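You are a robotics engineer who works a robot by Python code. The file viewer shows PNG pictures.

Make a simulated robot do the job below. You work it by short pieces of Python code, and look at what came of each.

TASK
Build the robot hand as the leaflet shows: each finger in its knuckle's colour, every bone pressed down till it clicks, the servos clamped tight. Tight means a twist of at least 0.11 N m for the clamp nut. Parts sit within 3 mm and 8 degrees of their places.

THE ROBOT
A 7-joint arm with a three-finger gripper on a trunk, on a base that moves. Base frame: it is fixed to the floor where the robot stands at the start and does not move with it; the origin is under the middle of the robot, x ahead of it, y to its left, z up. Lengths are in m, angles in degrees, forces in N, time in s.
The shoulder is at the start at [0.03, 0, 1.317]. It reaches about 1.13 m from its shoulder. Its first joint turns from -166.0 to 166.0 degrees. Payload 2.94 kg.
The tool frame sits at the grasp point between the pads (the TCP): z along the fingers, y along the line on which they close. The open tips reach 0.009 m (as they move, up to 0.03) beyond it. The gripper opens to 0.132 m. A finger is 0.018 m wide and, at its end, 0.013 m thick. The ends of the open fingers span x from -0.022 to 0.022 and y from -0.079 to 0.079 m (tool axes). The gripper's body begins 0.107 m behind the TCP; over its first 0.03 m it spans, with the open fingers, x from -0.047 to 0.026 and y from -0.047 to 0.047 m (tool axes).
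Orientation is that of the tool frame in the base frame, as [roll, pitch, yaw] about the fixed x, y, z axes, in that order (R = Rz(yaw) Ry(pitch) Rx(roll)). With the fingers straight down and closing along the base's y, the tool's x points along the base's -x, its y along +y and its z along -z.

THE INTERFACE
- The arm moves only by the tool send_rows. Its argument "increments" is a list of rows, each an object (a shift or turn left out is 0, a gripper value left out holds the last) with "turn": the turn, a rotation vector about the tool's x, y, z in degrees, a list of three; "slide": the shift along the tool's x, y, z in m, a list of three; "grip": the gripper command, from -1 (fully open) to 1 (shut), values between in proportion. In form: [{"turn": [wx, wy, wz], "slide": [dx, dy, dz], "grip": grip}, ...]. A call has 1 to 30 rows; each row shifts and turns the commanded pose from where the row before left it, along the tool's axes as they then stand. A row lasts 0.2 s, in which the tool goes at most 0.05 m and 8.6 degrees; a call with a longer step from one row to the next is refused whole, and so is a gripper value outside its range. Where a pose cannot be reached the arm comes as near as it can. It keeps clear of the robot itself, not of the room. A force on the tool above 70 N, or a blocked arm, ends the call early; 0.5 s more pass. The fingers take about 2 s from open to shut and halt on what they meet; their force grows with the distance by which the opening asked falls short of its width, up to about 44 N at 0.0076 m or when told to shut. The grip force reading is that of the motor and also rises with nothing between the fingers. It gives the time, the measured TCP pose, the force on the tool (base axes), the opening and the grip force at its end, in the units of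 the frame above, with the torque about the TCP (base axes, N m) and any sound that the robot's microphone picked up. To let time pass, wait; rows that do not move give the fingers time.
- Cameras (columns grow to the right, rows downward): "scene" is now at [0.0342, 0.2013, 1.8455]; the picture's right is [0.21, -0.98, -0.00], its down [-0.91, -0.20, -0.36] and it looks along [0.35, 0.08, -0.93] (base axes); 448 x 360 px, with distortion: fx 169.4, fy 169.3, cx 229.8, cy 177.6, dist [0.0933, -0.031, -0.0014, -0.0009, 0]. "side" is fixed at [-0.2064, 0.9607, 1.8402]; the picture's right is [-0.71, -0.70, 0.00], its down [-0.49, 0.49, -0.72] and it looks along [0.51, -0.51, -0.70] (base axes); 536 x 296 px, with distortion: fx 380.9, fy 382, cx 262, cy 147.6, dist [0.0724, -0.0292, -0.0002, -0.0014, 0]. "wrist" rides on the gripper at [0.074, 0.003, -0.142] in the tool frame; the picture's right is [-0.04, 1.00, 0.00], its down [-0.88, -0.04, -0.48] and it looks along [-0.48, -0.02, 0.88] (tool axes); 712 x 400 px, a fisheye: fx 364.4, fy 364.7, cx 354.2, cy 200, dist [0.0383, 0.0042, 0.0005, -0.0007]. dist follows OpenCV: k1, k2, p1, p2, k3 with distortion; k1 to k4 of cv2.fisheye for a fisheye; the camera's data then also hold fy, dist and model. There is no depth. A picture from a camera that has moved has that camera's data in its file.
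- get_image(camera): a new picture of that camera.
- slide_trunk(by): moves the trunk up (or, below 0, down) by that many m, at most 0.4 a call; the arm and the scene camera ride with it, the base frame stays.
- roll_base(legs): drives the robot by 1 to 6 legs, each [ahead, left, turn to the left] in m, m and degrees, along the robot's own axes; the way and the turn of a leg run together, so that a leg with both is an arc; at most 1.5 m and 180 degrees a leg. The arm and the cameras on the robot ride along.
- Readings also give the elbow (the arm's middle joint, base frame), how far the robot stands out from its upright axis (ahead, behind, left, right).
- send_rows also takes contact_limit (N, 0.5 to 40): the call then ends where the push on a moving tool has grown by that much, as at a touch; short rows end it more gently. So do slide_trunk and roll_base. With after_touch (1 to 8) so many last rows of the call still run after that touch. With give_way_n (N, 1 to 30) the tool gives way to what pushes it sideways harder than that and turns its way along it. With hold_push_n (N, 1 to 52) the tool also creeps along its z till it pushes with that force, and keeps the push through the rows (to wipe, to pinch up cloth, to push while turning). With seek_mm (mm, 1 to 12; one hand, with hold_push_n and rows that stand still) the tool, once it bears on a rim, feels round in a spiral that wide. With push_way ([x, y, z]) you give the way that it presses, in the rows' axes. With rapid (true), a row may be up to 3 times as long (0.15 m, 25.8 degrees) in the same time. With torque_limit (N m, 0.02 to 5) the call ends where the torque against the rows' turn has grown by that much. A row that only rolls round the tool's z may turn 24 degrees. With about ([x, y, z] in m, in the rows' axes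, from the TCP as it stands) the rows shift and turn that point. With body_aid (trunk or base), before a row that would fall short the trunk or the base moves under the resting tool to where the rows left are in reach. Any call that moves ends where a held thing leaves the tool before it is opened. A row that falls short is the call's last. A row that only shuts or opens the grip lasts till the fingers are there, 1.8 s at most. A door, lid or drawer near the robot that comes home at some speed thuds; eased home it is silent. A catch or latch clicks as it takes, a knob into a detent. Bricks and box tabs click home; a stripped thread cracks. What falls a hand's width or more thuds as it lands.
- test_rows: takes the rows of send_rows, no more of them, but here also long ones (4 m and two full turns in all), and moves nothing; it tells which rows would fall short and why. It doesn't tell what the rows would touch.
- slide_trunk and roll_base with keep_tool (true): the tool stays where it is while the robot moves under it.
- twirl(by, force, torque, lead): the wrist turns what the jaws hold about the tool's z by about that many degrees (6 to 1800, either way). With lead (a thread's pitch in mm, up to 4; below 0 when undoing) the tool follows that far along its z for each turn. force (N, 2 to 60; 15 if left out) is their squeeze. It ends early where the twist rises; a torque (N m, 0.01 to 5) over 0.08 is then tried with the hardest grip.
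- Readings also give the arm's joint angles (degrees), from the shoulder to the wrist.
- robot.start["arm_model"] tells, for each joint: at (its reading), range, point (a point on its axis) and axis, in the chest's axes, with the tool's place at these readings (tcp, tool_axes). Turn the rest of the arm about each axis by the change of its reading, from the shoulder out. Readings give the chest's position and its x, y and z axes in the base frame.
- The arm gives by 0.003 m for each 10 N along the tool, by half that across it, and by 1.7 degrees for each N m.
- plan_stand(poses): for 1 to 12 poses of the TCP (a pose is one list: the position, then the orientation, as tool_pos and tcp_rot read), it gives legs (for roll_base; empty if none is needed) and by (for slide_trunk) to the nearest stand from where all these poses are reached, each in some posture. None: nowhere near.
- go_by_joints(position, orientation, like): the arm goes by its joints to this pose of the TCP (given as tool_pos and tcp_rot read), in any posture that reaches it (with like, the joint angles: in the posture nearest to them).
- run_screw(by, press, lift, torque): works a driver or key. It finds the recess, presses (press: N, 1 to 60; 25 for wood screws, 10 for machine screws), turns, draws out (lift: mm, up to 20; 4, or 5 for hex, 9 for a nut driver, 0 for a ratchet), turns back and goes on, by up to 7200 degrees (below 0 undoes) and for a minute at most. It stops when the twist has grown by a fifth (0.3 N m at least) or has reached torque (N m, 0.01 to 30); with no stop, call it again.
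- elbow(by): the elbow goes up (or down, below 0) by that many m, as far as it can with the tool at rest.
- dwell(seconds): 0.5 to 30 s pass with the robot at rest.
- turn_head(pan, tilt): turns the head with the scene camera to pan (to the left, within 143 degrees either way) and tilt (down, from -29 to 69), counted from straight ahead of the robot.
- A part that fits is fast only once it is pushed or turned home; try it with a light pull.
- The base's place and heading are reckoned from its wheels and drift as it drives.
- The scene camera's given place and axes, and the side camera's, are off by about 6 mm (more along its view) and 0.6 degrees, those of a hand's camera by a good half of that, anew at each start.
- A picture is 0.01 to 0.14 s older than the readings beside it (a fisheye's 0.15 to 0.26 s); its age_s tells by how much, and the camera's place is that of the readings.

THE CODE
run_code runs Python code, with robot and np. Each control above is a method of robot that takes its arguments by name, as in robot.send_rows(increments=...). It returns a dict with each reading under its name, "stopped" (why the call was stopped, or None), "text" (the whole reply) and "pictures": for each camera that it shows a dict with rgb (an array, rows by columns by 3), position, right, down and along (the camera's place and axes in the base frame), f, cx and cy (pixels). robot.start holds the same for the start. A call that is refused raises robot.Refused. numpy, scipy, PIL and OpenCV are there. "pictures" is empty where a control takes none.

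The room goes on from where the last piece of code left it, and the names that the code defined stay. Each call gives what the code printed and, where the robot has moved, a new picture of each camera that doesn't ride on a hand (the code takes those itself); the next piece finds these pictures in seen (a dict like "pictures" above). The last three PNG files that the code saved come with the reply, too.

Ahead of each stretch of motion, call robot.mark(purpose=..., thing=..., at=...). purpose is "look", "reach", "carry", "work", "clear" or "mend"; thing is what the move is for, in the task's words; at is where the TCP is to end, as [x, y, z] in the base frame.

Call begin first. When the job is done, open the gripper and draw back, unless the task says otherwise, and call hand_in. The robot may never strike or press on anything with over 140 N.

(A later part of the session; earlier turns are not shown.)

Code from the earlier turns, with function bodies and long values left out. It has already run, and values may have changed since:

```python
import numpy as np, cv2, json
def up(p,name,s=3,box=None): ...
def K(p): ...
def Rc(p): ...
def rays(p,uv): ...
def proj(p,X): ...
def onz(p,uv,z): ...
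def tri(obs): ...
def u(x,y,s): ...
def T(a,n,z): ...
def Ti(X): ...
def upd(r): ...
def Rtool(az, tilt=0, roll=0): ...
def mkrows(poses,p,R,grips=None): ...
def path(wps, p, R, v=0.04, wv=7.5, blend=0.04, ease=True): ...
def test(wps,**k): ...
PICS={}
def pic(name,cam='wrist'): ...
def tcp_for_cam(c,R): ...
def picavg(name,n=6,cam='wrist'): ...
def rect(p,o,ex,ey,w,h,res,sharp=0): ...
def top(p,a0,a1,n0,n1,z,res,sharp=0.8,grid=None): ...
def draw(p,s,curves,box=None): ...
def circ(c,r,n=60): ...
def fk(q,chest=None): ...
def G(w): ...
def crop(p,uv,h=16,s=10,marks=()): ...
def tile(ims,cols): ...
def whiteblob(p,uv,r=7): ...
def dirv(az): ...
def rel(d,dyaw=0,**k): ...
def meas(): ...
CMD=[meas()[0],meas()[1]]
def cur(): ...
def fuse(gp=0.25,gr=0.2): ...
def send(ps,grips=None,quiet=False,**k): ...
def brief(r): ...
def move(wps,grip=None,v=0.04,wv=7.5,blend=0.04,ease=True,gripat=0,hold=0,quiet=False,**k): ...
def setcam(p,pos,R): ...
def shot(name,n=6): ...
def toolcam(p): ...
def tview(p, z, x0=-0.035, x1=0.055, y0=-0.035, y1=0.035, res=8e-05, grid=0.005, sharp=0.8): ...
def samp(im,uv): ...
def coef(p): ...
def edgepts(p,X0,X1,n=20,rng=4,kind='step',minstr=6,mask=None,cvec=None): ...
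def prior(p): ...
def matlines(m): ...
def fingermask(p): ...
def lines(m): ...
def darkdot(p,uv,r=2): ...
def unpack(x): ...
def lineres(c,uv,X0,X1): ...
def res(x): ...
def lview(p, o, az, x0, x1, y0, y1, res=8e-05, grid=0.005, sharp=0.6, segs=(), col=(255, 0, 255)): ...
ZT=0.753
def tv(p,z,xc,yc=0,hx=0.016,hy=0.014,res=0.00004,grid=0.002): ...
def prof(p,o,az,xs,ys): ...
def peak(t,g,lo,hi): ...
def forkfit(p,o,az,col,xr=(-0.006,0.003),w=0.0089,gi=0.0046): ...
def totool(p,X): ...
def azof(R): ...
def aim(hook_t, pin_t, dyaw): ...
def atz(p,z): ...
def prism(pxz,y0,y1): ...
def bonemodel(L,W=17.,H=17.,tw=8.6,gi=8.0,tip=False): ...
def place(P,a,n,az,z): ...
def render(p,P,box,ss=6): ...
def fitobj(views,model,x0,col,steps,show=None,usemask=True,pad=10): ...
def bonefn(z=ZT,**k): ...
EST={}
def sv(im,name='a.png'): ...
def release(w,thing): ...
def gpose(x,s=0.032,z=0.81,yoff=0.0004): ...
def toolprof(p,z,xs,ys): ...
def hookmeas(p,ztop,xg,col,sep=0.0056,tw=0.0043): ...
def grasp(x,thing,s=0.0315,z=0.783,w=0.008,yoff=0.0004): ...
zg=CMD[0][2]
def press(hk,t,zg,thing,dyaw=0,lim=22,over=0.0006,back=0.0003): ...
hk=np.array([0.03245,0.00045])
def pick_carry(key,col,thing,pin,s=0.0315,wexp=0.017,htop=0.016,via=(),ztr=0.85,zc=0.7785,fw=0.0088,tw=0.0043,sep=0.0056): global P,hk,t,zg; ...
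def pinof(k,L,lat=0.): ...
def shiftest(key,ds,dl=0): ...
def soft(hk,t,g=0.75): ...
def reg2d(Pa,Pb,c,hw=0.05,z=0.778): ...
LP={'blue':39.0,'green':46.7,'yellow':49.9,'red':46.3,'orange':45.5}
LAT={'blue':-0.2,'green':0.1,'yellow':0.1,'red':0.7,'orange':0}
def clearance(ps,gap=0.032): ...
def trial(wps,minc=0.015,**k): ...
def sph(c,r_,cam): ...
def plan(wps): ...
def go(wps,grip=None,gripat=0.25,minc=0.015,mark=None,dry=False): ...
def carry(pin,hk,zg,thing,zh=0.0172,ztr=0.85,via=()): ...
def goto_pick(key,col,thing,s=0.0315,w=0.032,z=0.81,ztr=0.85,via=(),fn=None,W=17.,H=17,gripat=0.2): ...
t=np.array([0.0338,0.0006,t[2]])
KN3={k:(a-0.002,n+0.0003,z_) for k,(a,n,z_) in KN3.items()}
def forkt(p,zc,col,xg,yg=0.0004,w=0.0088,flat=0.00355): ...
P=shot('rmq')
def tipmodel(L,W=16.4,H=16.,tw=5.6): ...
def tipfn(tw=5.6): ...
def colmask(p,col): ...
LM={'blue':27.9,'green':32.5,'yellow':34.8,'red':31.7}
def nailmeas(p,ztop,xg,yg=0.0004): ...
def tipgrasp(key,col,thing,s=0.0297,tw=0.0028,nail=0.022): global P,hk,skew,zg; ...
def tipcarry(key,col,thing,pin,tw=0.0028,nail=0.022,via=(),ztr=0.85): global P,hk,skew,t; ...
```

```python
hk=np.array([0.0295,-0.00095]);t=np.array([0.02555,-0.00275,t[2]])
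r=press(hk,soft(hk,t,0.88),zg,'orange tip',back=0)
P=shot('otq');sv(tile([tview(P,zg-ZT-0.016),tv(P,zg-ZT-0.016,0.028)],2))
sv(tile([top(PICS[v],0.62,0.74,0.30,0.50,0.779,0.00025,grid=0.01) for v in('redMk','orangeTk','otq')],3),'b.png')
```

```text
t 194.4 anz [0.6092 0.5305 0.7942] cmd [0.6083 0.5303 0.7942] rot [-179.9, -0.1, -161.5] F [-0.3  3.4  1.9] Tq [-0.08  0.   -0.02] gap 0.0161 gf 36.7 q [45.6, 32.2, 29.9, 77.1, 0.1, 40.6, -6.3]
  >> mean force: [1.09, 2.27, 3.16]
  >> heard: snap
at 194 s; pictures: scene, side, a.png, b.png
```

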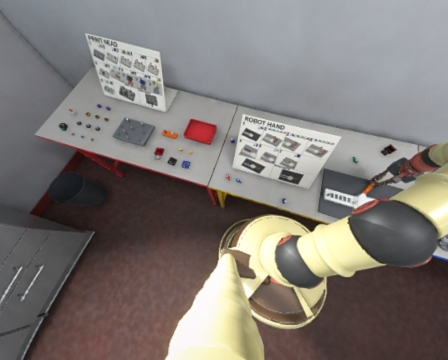

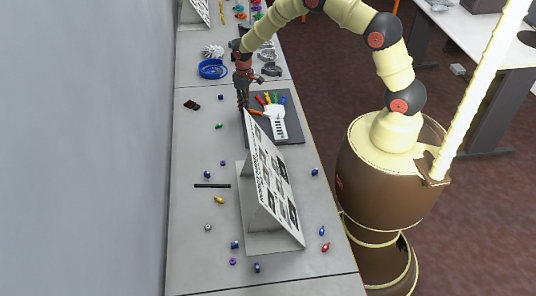

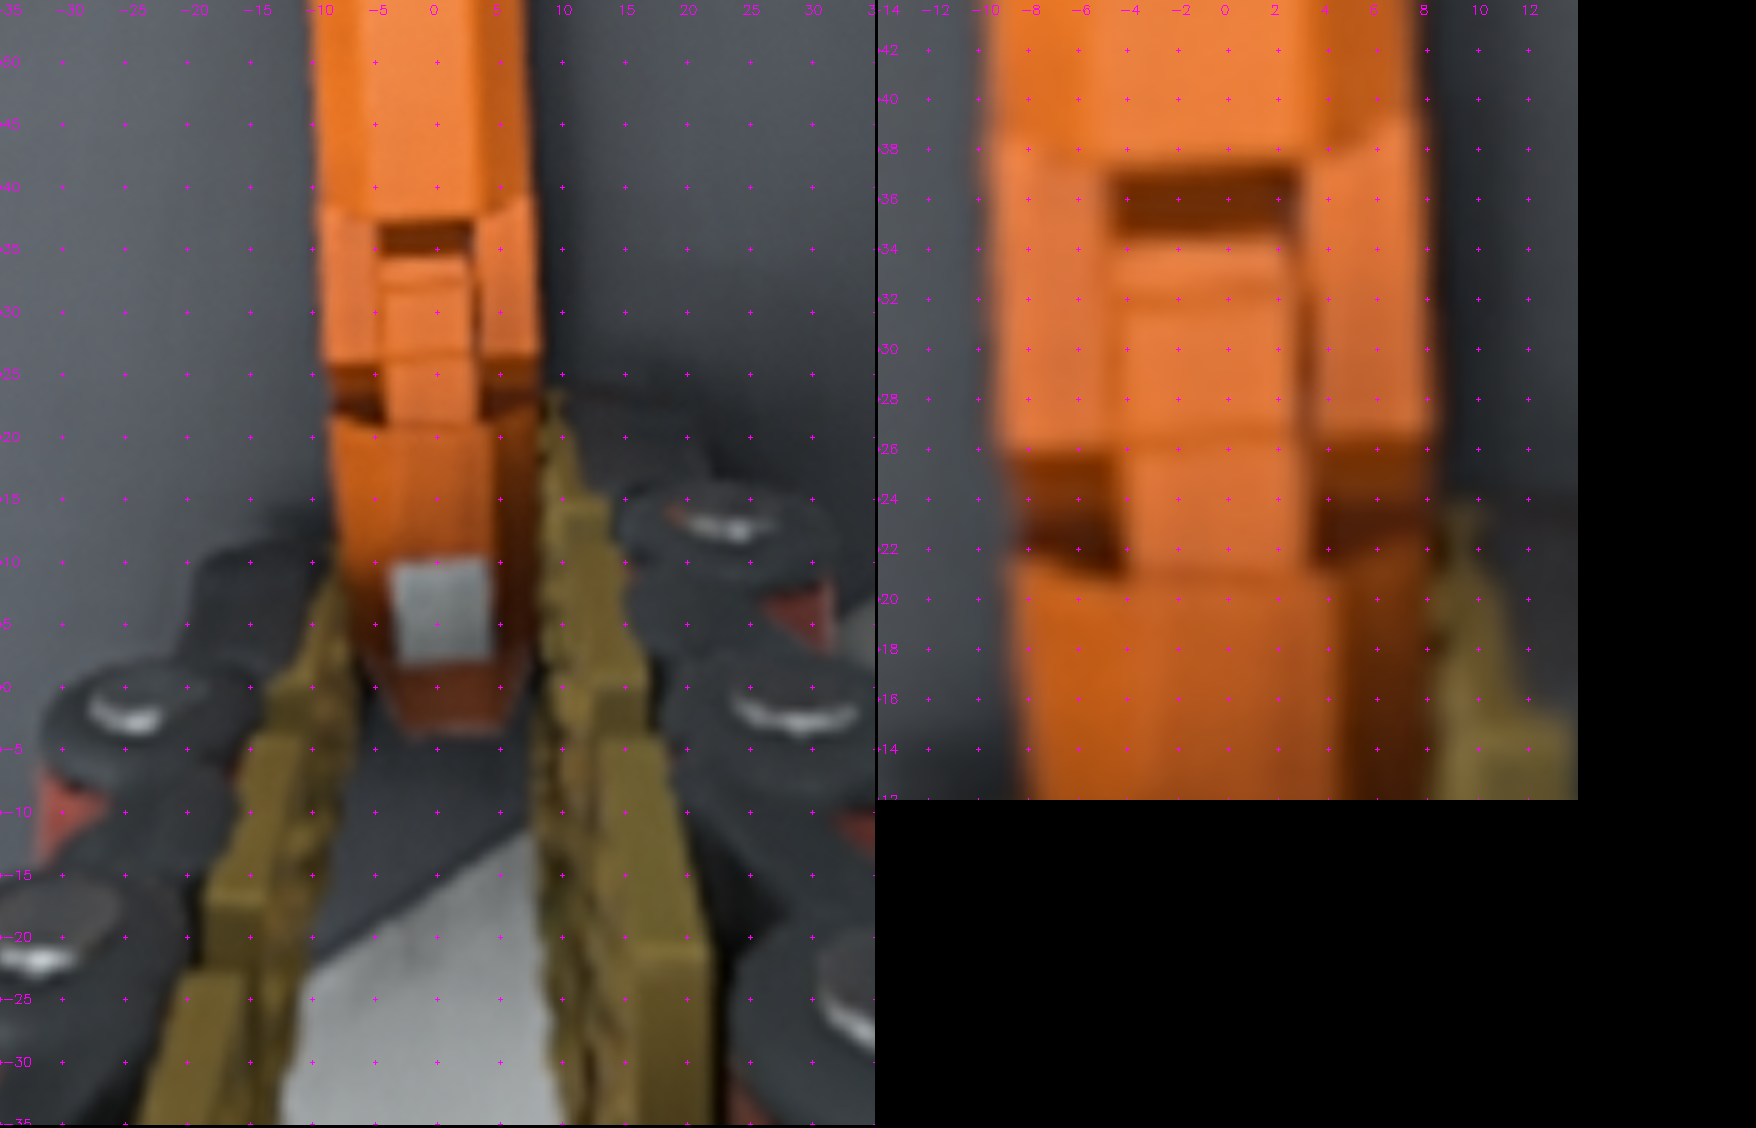

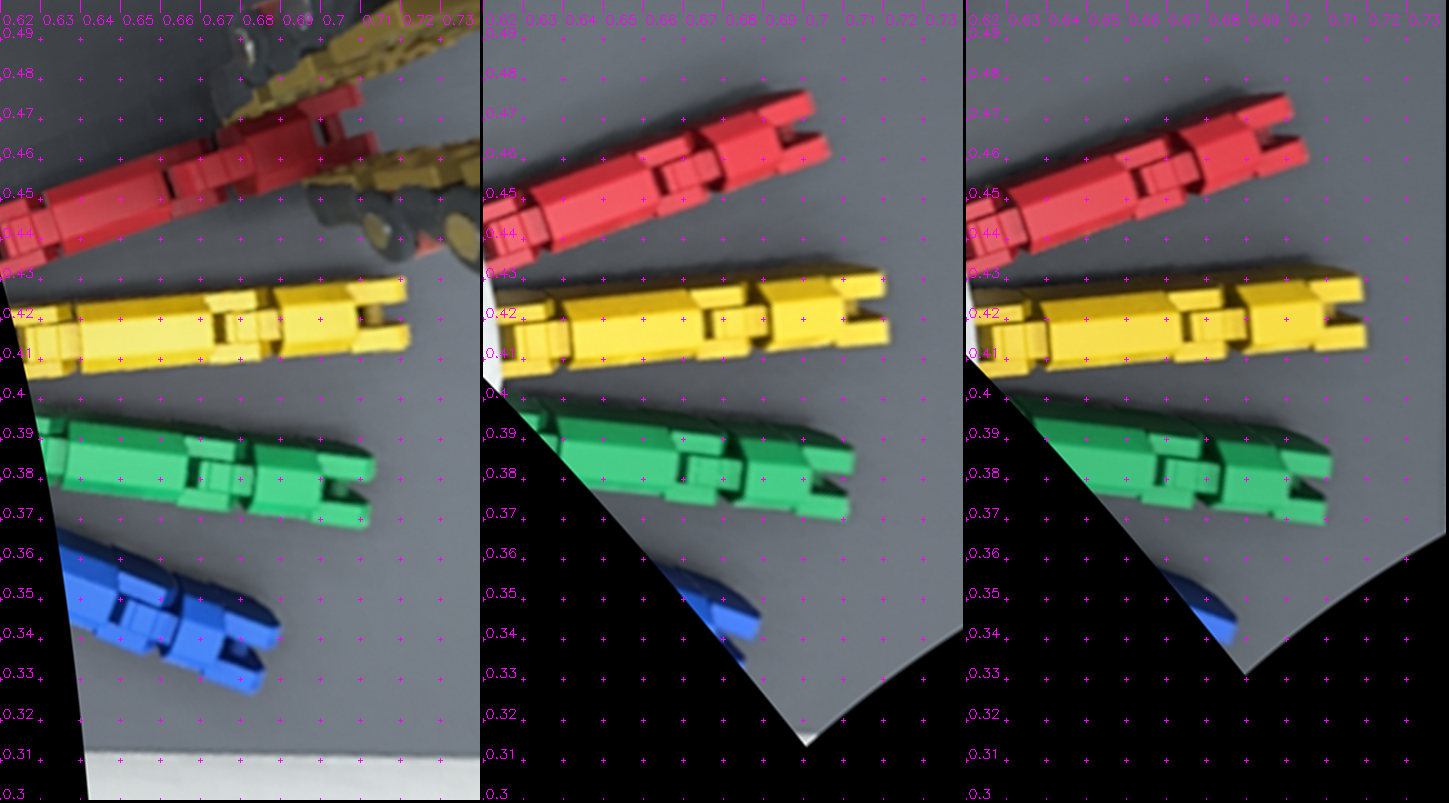

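```python
EST['greenT'][:2]+=[0.005,-0.0005]
r=release(0.024,'orange tip')
x=goto_pick('greenT','green','green tip',s=0.030,fn=tipfn(5.6),W=16.4,H=16)
```

```text
20  every row is in reach {'leaflet': (0.154, 'cam', [0.57, 0.59, 0.85]), 'wall': (0.145, 'cam', [0.54, 0.64, 0.82]), 'reach': 0.688}
t 200.2 anz [0.535  0.6382 0.8109] cmd [0.5364 0.6386 0.8102] rot [-179.9, 0.0, 92.0] F [-0.9  0.5 -0.4] Tq [-0.01  0.   -0.01] gap 0.0321 gf 0.1 q [35.1, 37.3, 26.2, 69.7, 0.0, 46.6, 110.8]
  >> mean force: [0.53, 0.18, -0.35]
fit [  0.5198   0.6623 -50.9963  29.1423  16.4     16.    ] 0.067 was [  0.5183   0.6623 -51.005   31.4733  16.4     16.    ]
at 200 s; pictures: scene, side, b.png, a.png
```

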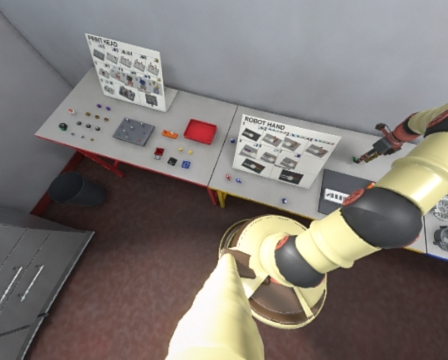

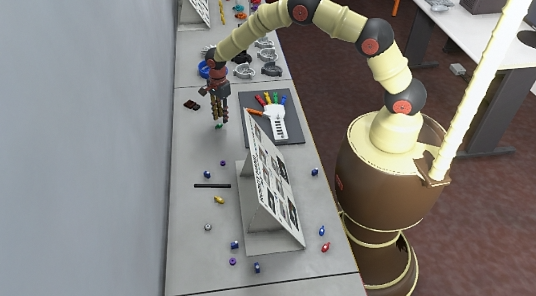

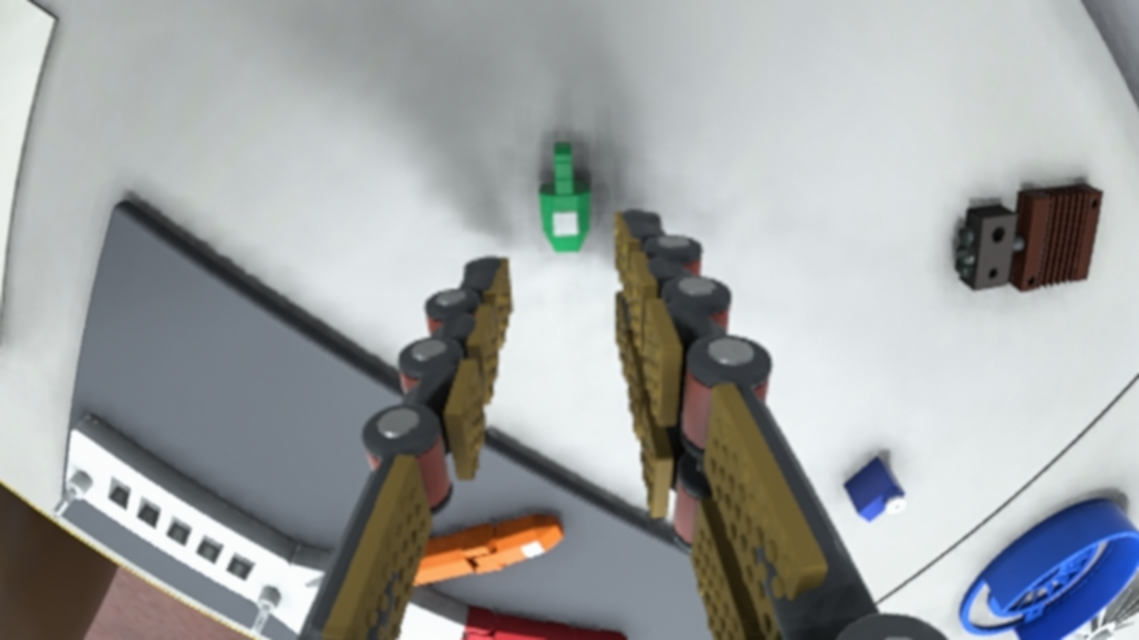

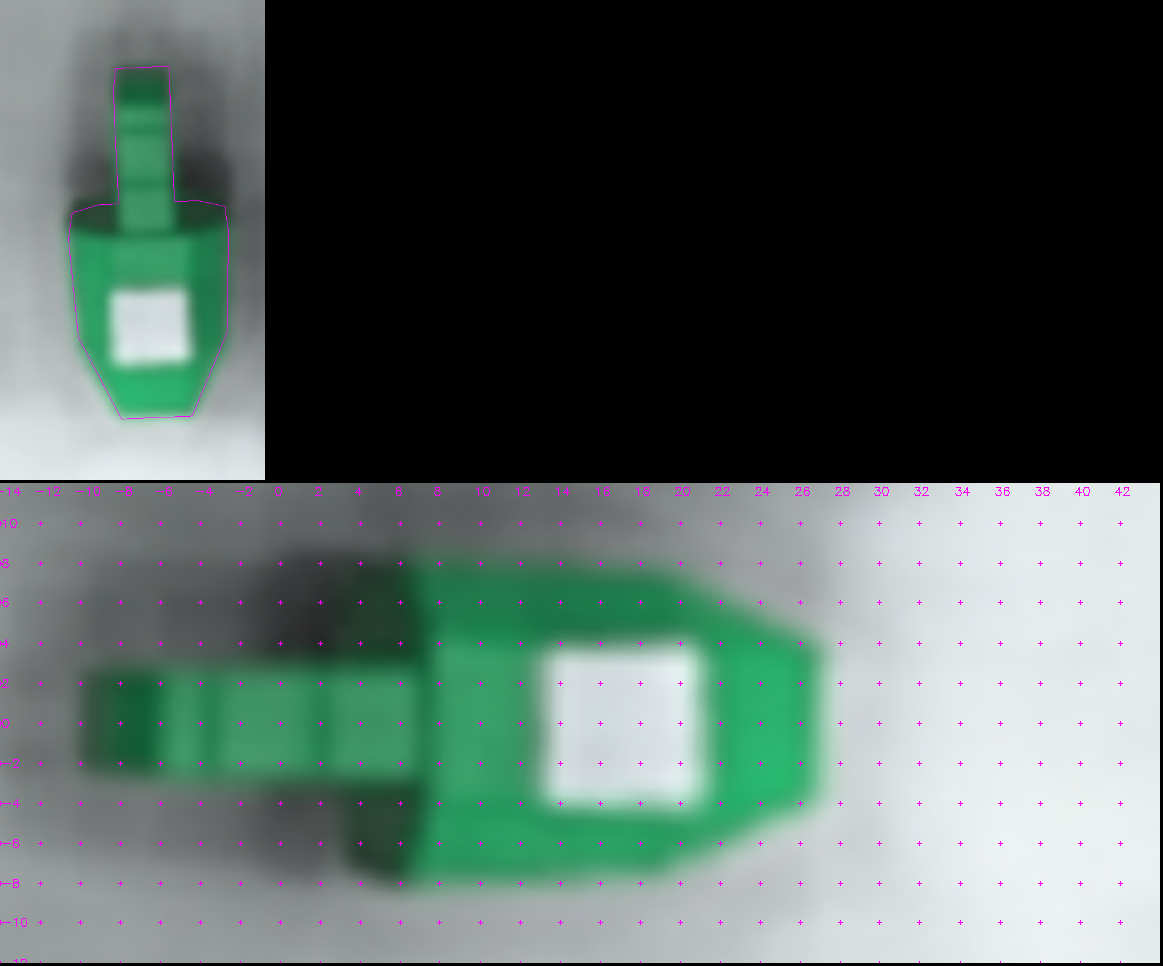

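```python
shiftest('greenT',-0.0008,-0.0001)
r=tipgrasp('greenT','green','green tip',s=0.0289,tw=0.0028,nail=0.018)
```

```text
t 203.0 anz [0.536  0.6387 0.782 ] cmd [0.5368 0.6398 0.7828] rot [-179.8, 0.0, 92.1] F [-0.7  0.2 -0.1] Tq [ 0.01 -0.    0.  ] gap 0.0158 gf 37.9 q [35.1, 39.7, 26.7, 68.6, 0.0, 44.9, 110.8]
  >> mean force: [0.14, -0.09, 0.23]
hook x 28.32 (lines 25.46 31.16) y -0.82 (w 5.86)
nail [10.4455  0.1499] 0.008199999999999985 0.007900000000000022 skew 3.120011007843638
at 203 s; pictures: scene, side, a.png
```

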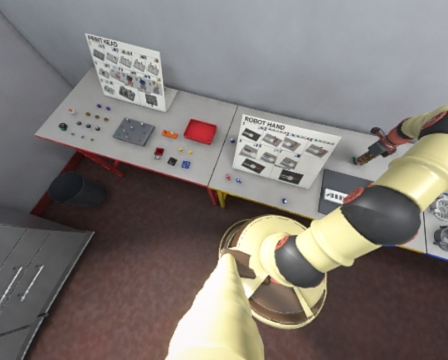

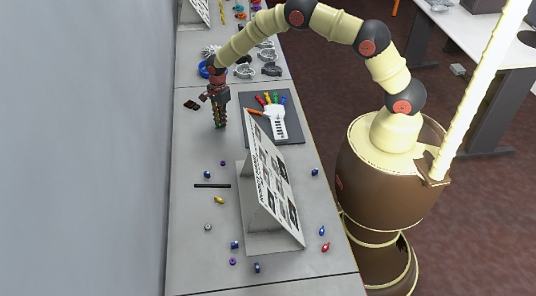

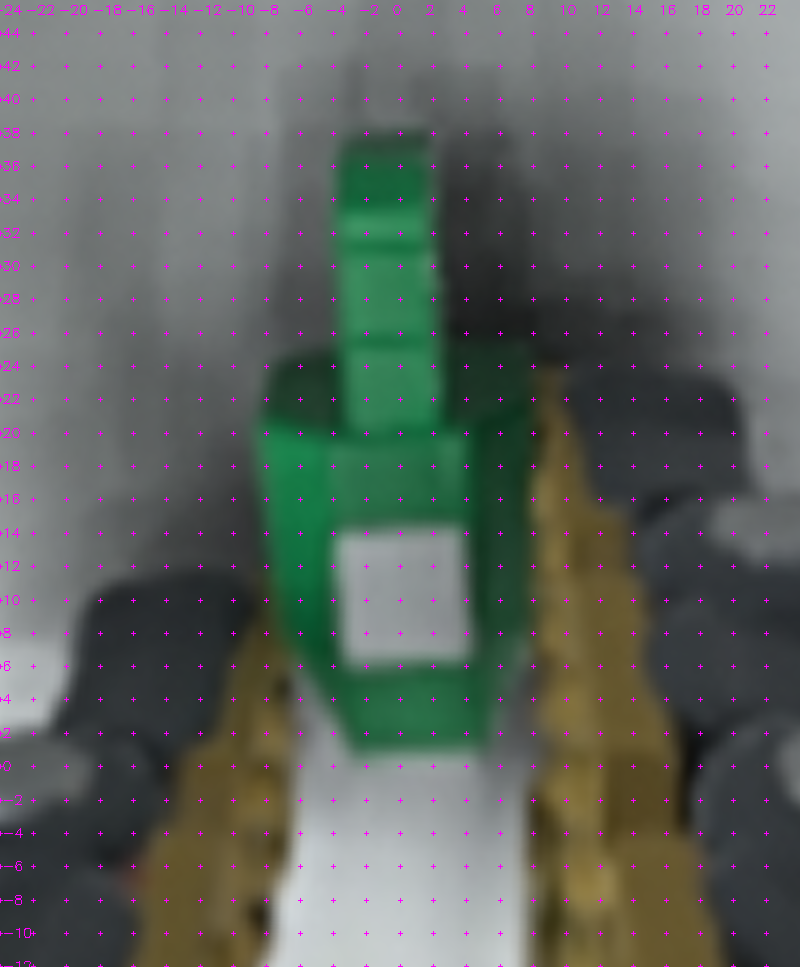

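```python
tipcarry('greenT','green','green tip',pinof('green',LP['green']+LM['green'],LAT['green']),tw=0.0028,nail=0.018)
```

```text
14  every row is in reach {'leaflet': (0.165, 'arm', [0.54, 0.64, 0.8]), 'wall': (0.144, 'cam', [0.54, 0.64, 0.8]), 'reach': 0.689}
t 205.9 anz [0.7319 0.3722 0.8116] cmd [0.7336 0.3729 0.8117] rot [-179.7, 0.1, 132.8] F [ 0.7  0.3 -0.6] Tq [0.   0.01 0.  ] gap 0.0158 gf 38.2 q [63.6, 29.8, 30.3, 78.4, -0.3, 41.3, 41.7]
  >> mean force: [0.06, -0.08, -0.61]
hook x 28.33 (lines 25.50 31.16) y -0.88 (w 5.98)
nail [10.4482  0.1027] skew 3.1370862790013345
fork y 0.76 (w 17.59) flats 21.66 22.66 both 21.94 -> 25.49; body end 33.17 -> 25.77
hook [ 0.0283 -0.0008] pin [0.0256 0.001  0.0327]
at 206 s; pictures: scene, side, a.png, b.png
```

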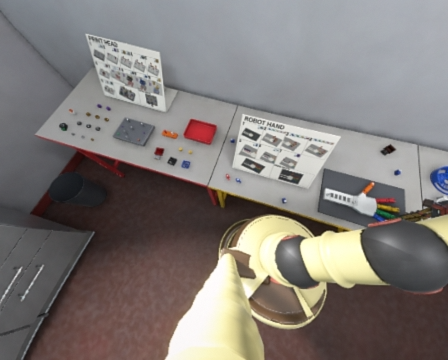

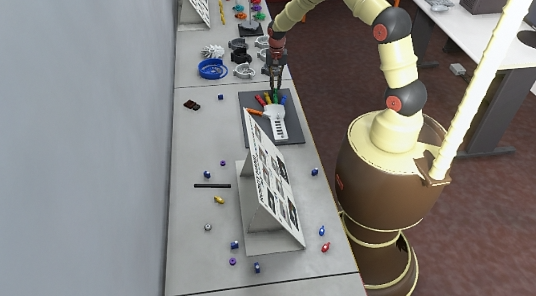

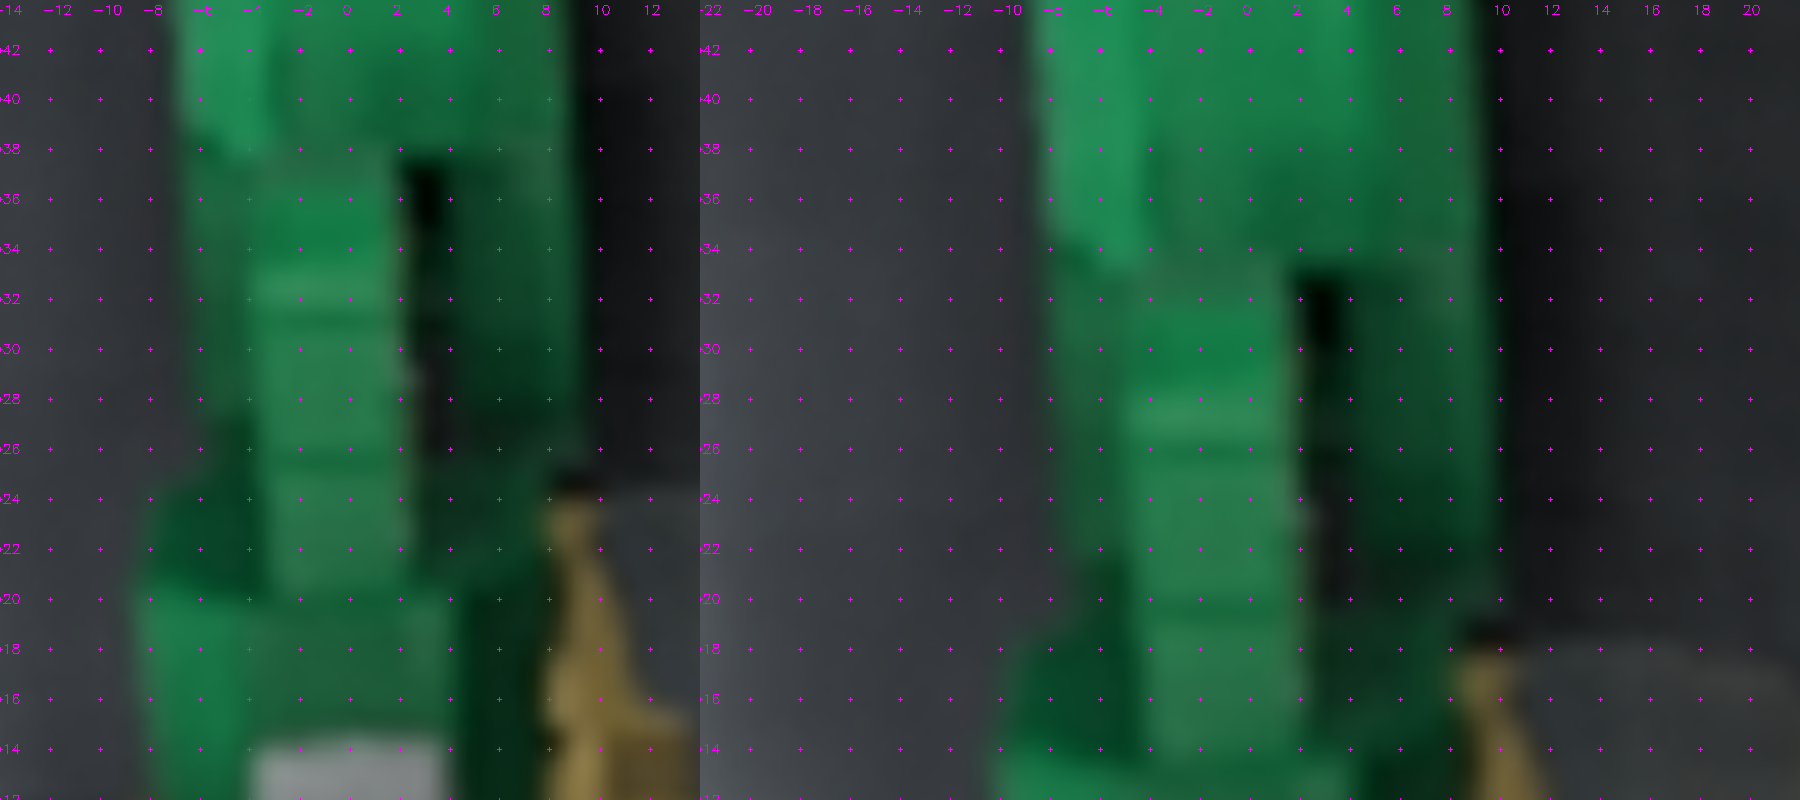

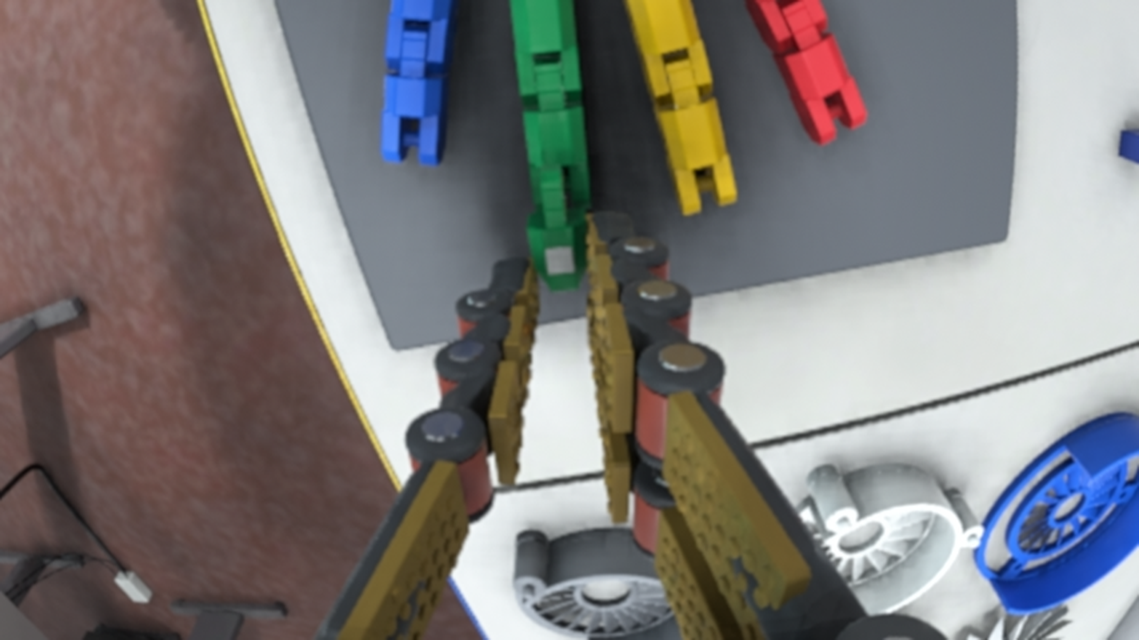

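```python
t[1]=0.0011
r=press(hk,soft(hk,t,0.86),zg,'green tip',back=0.0002)
P=shot('gtq');sv(tile([tview(P,zg-ZT-0.016),tv(P,zg-ZT-0.016,0.028)],2))
```

```text
t 208.1 anz [0.737  0.3738 0.7944] cmd [0.7364 0.374  0.794 ] rot [-179.9, 0.0, 132.9] F [ 1.3 -3.8  4. ] Tq [-0.09  0.01  0.08] gap 0.0158 gf 37.7 q [63.7, 31.6, 30.6, 77.3, 0.1, 40.4, 41.1]
  >> mean force: [-1.35, -2.86, 3.38]
  >> heard: snap
at 208 s; pictures: scene, side, a.png
```

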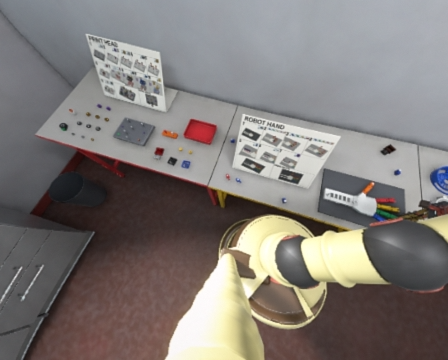

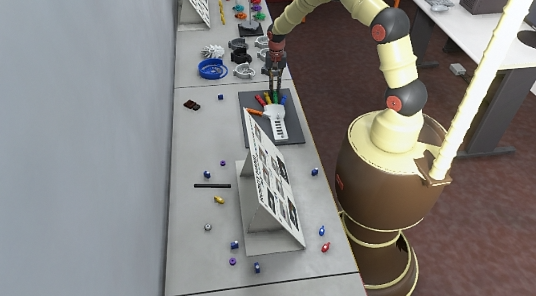

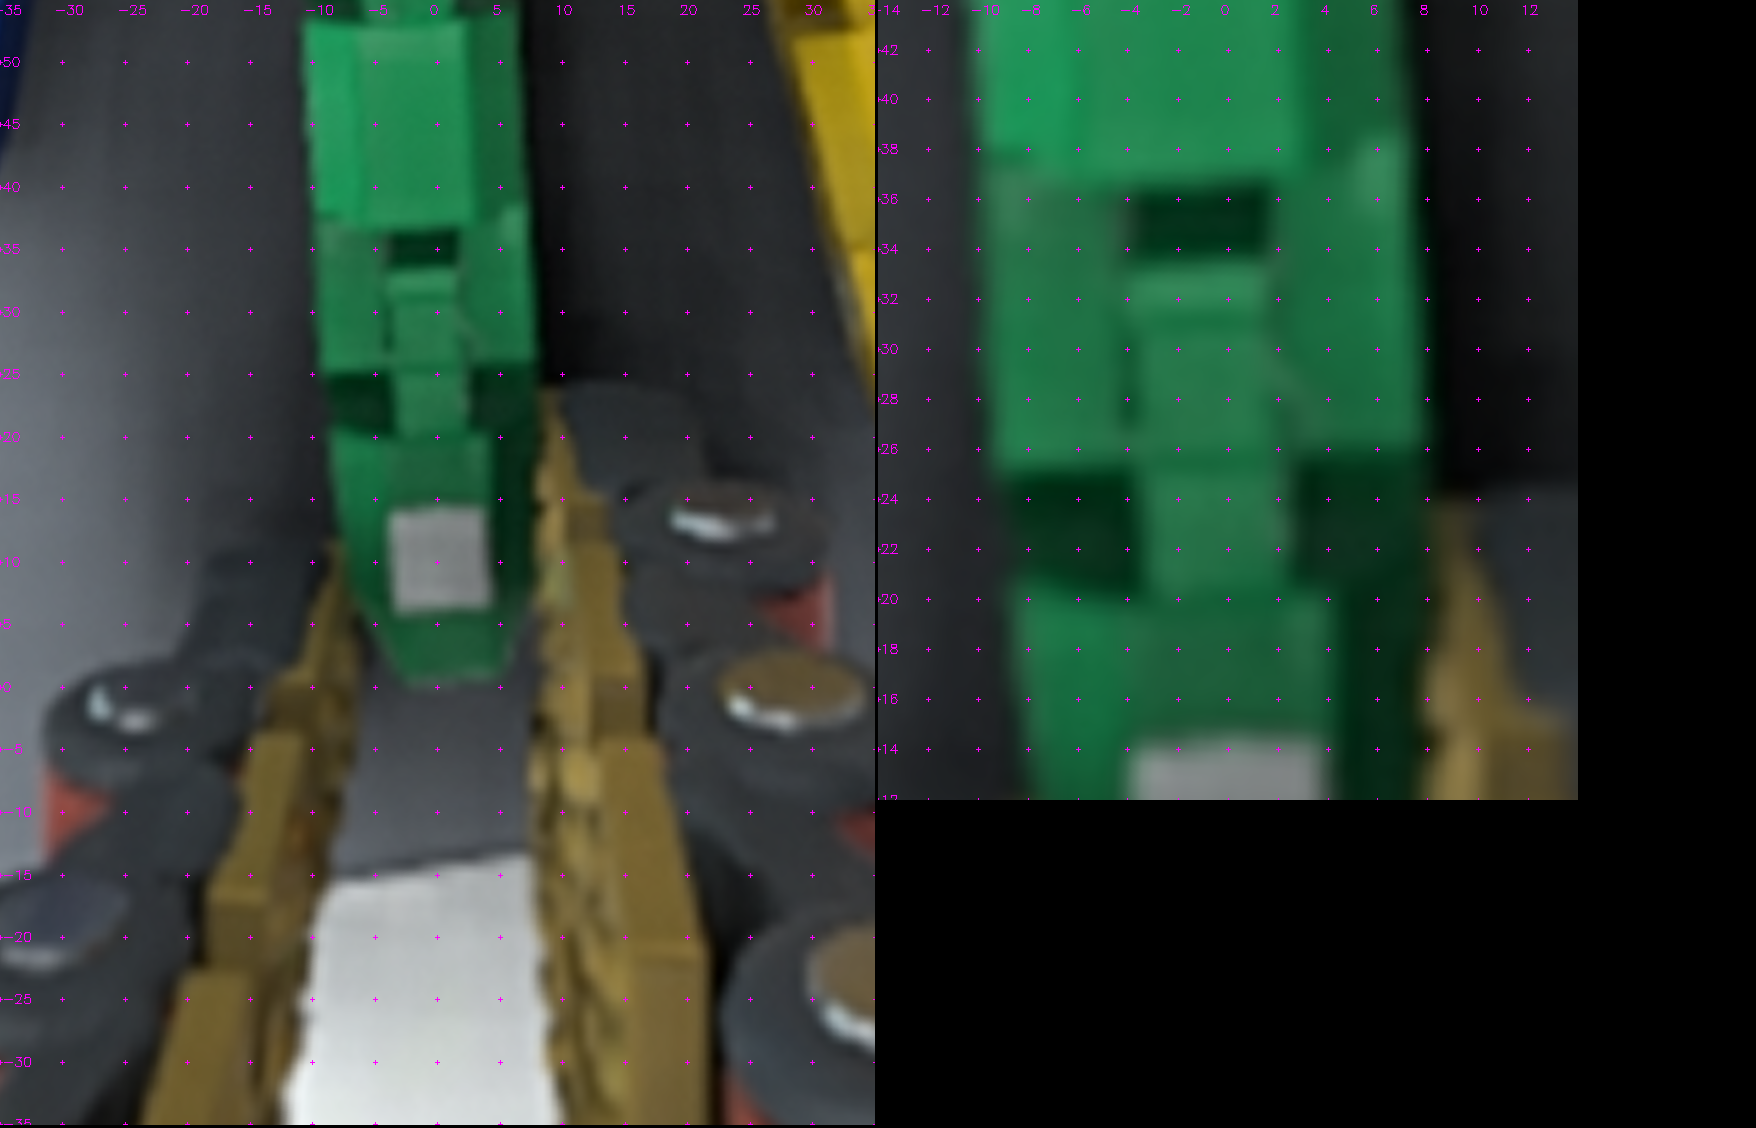

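```python
KN3={k:(a+0.001,n+0.0003,z_) for k,(a,n,z_) in KN3.items()}
EST['yellowT']=np.array([0.1335,0.6855,226.6,32.5,16.4,16])
r=release(0.023,'green tip')
x=goto_pick('yellowT','yellow','yellow tip',s=0.029,fn=tipfn(5.6),W=16.4,H=16,via=[(T(0.42,0.69,0.86),Rtool(125))])
```

```text
30 rapid every row is in reach {'leaflet': (0.046, 'finger', [0.21, 0.67, 0.85]), 'wall': (0.123, 'cam', [0.11, 0.66, 0.82]), 'reach': 0.682}
t 216.0 anz [0.1108 0.6649 0.8125] cmd [0.1127 0.6648 0.8106] rot [-179.9, 0.0, 9.4] F [0.4 0.6 0.4] Tq [-0.    0.05  0.03] gap 0.0318 gf 0.1 q [-2.1, 28.5, 31.2, 79.4, 0.3, 40.5, -129.5]
  >> mean force: [0.09, 0.16, -0.24]
fit [  0.1332   0.6829 230.8243  31.9069  16.4     16.    ] 0.088 was [  0.1335   0.6855 226.6     32.5     16.4     16.    ]
at 216 s; pictures: scene, side, b.png, a.png
```

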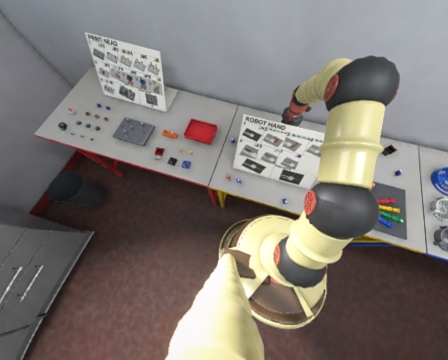

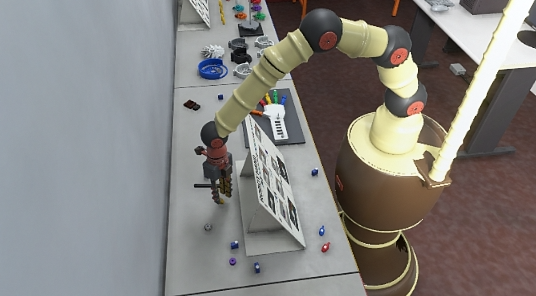

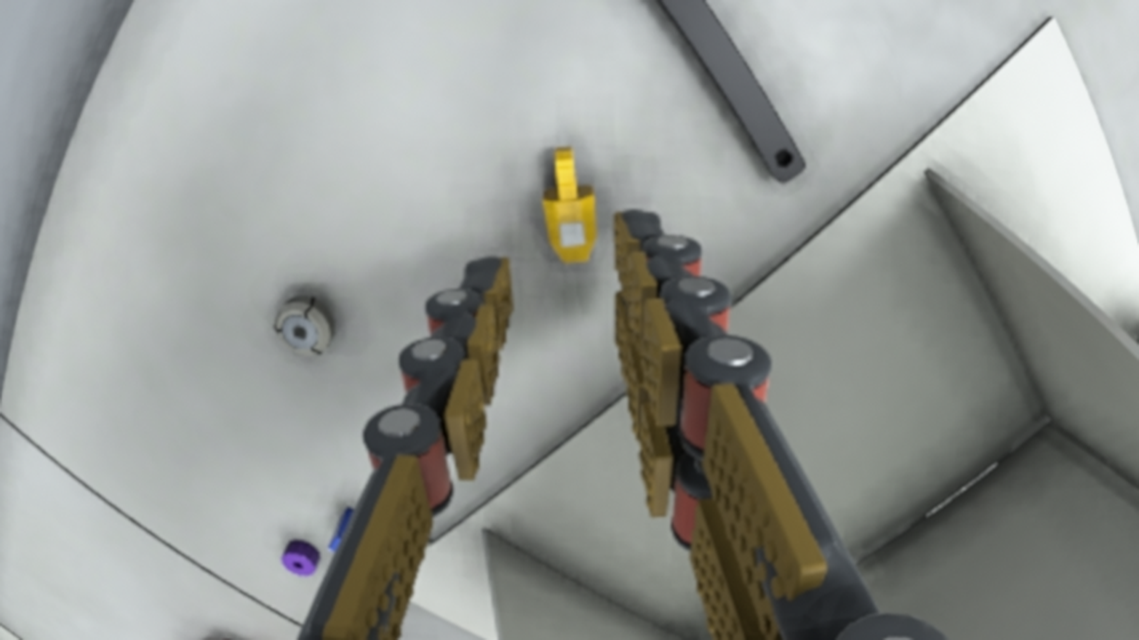

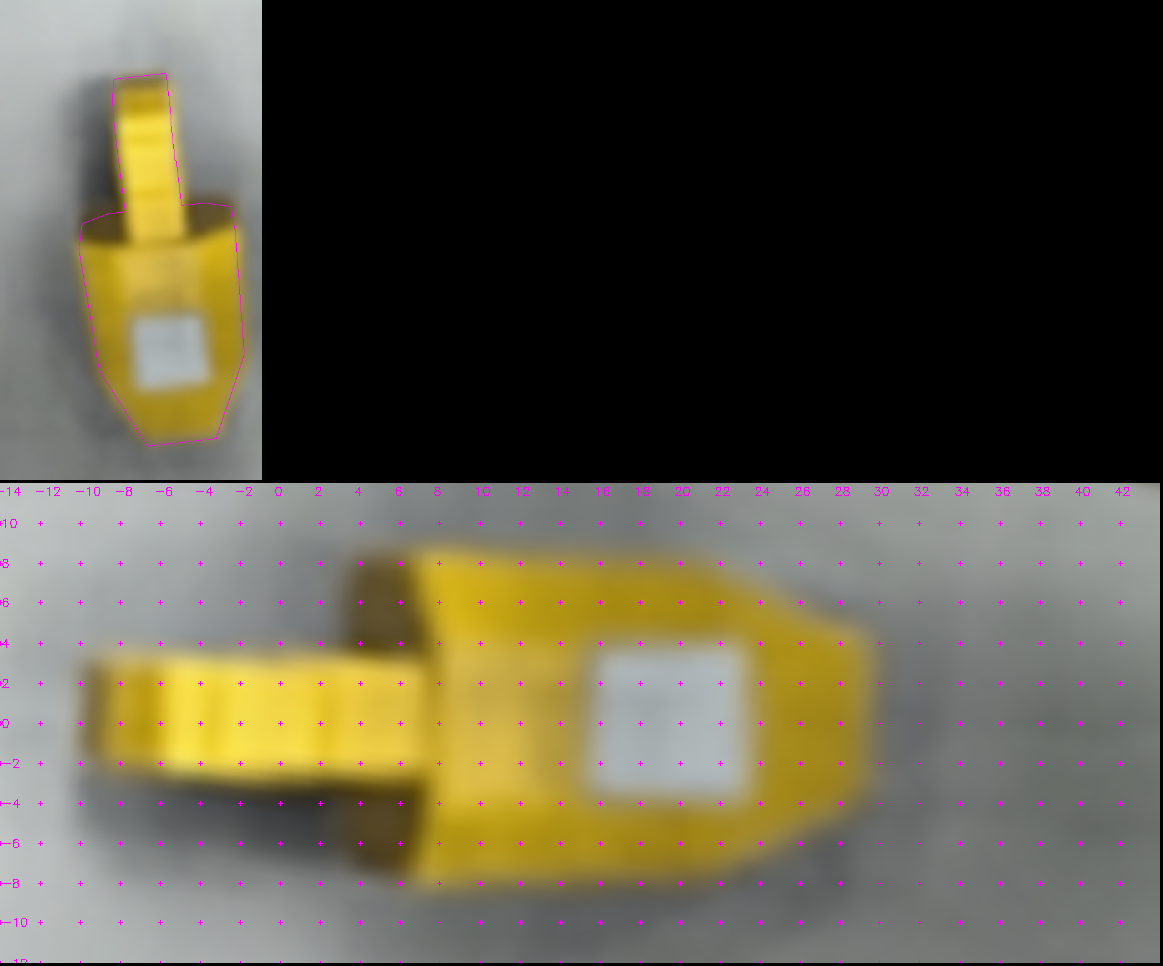

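```python
def tipgrasp(key,col,thing,s=0.0292,tw=0.0028,nail=0.022,pre=3.):
    global hk,zg,P,skew
    x=EST[key].copy();x[2]-=pre
    r=grasp(x,thing,s=s,w=0.006,yoff=-0.0008)
    P=shot(key+'g');zg=CMD[0][2];hk=hookmeas(P,zg-ZT-0.016,s,col,tw=tw);nl,lx,ly=nailmeas(P,zg-ZT-0.0165,hk[0]-nail)
    skew=np.degrees(np.arctan2(nl[1]-hk[1],hk[0]-nl[0]));print('nail',nl*1e3,lx,ly,'skew',skew)
    sv(tview(P,zg-ZT-0.016,-0.012,0.046,-0.024,0.024,res=0.00008,grid=0.002),'c.png')
    return (not r['stopped']) and 0.0148<r['finger_gap']<0.017 and 0<skew<5 and hk[0]>0.0278
shiftest('yellowT',-0.0005,0.0002)
if tipgrasp('yellowT','yellow','yellow tip',s=0.0295,nail=0.020):
    tipcarry('yellowT','yellow','yellow tip',pinof('yellow',LP['yellow']+LM['yellow'],LAT['yellow']-0.3),nail=0.020,via=[(T(0.42,0.69,0.86),Rtool(120))])
```

```text
t 218.6 anz [0.1149 0.6622 0.783 ] cmd [0.1145 0.6611 0.783 ] rot [179.9, 0.1, 10.6] F [-0.  -0.6  0.1] Tq [-0.02 -0.01  0.03] gap 0.0163 gf 42.8 q [-1.9, 30.3, 32.3, 79.1, 0.1, 38.1, -131.0]
  >> mean force: [0.15, -0.2, -0.09]
hook x 27.05 (lines 23.95 29.66) y -1.73 (w 5.91)
nail [7.1052 0.5026] 0.008700000000000003 0.00810000000000002 skew 6.39485707592194
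at 219 s; pictures: scene, side, c.png
```

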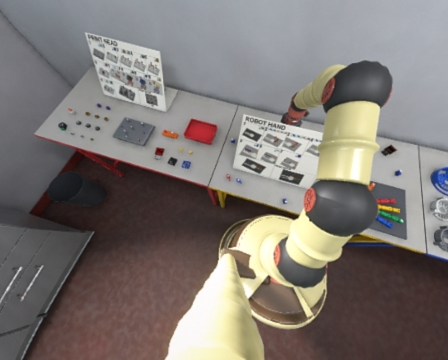

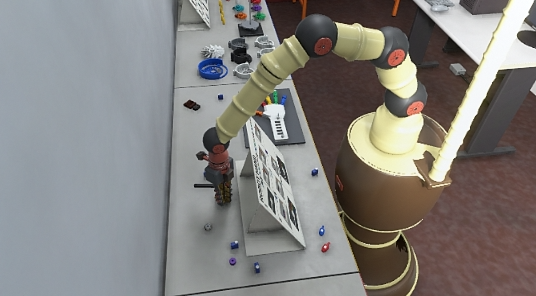

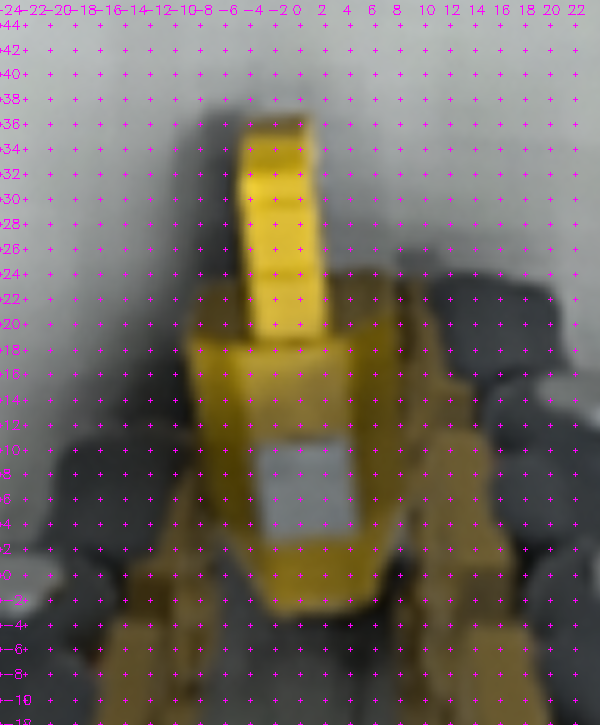

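```python
hk[0]=0.0268
tipcarry('yellowT','yellow','yellow tip',pinof('yellow',LP['yellow']+LM['yellow'],LAT['yellow']-0.3),nail=0.020,via=[(T(0.42,0.69,0.86),Rtool(120))])
```

```text
30 rapid every row is in reach {'leaflet': (0.043, 'finger', [0.2, 0.67, 0.85]), 'wall': (0.126, 'cam', [0.11, 0.66, 0.81]), 'reach': 0.683}
t 225.4 anz [0.7427 0.4244 0.8117] cmd [0.7429 0.4233 0.8119] rot [-179.8, 0.1, 141.9] F [ 0.3 -0.   0.5] Tq [-0.03  0.01  0.  ] gap 0.0163 gf 43.2 q [60.3, 34.3, 28.4, 72.3, -0.1, 44.7, 35.8]
  >> mean force: [-0.05, -0.04, -0.01]
hook x 26.89 (lines 24.07 29.70) y -1.41 (w 6.05)
nail [7.0536 0.3169] skew 4.986415191767819
fork y -3.27 (w 17.64) flats 23.41 24.84 both 23.47 -> 27.02; body end 35.26 -> 27.86
hook [ 0.0269 -0.0017] pin [ 0.0274 -0.0027  0.0329]
at 225 s; pictures: scene, side, a.png, b.png
```

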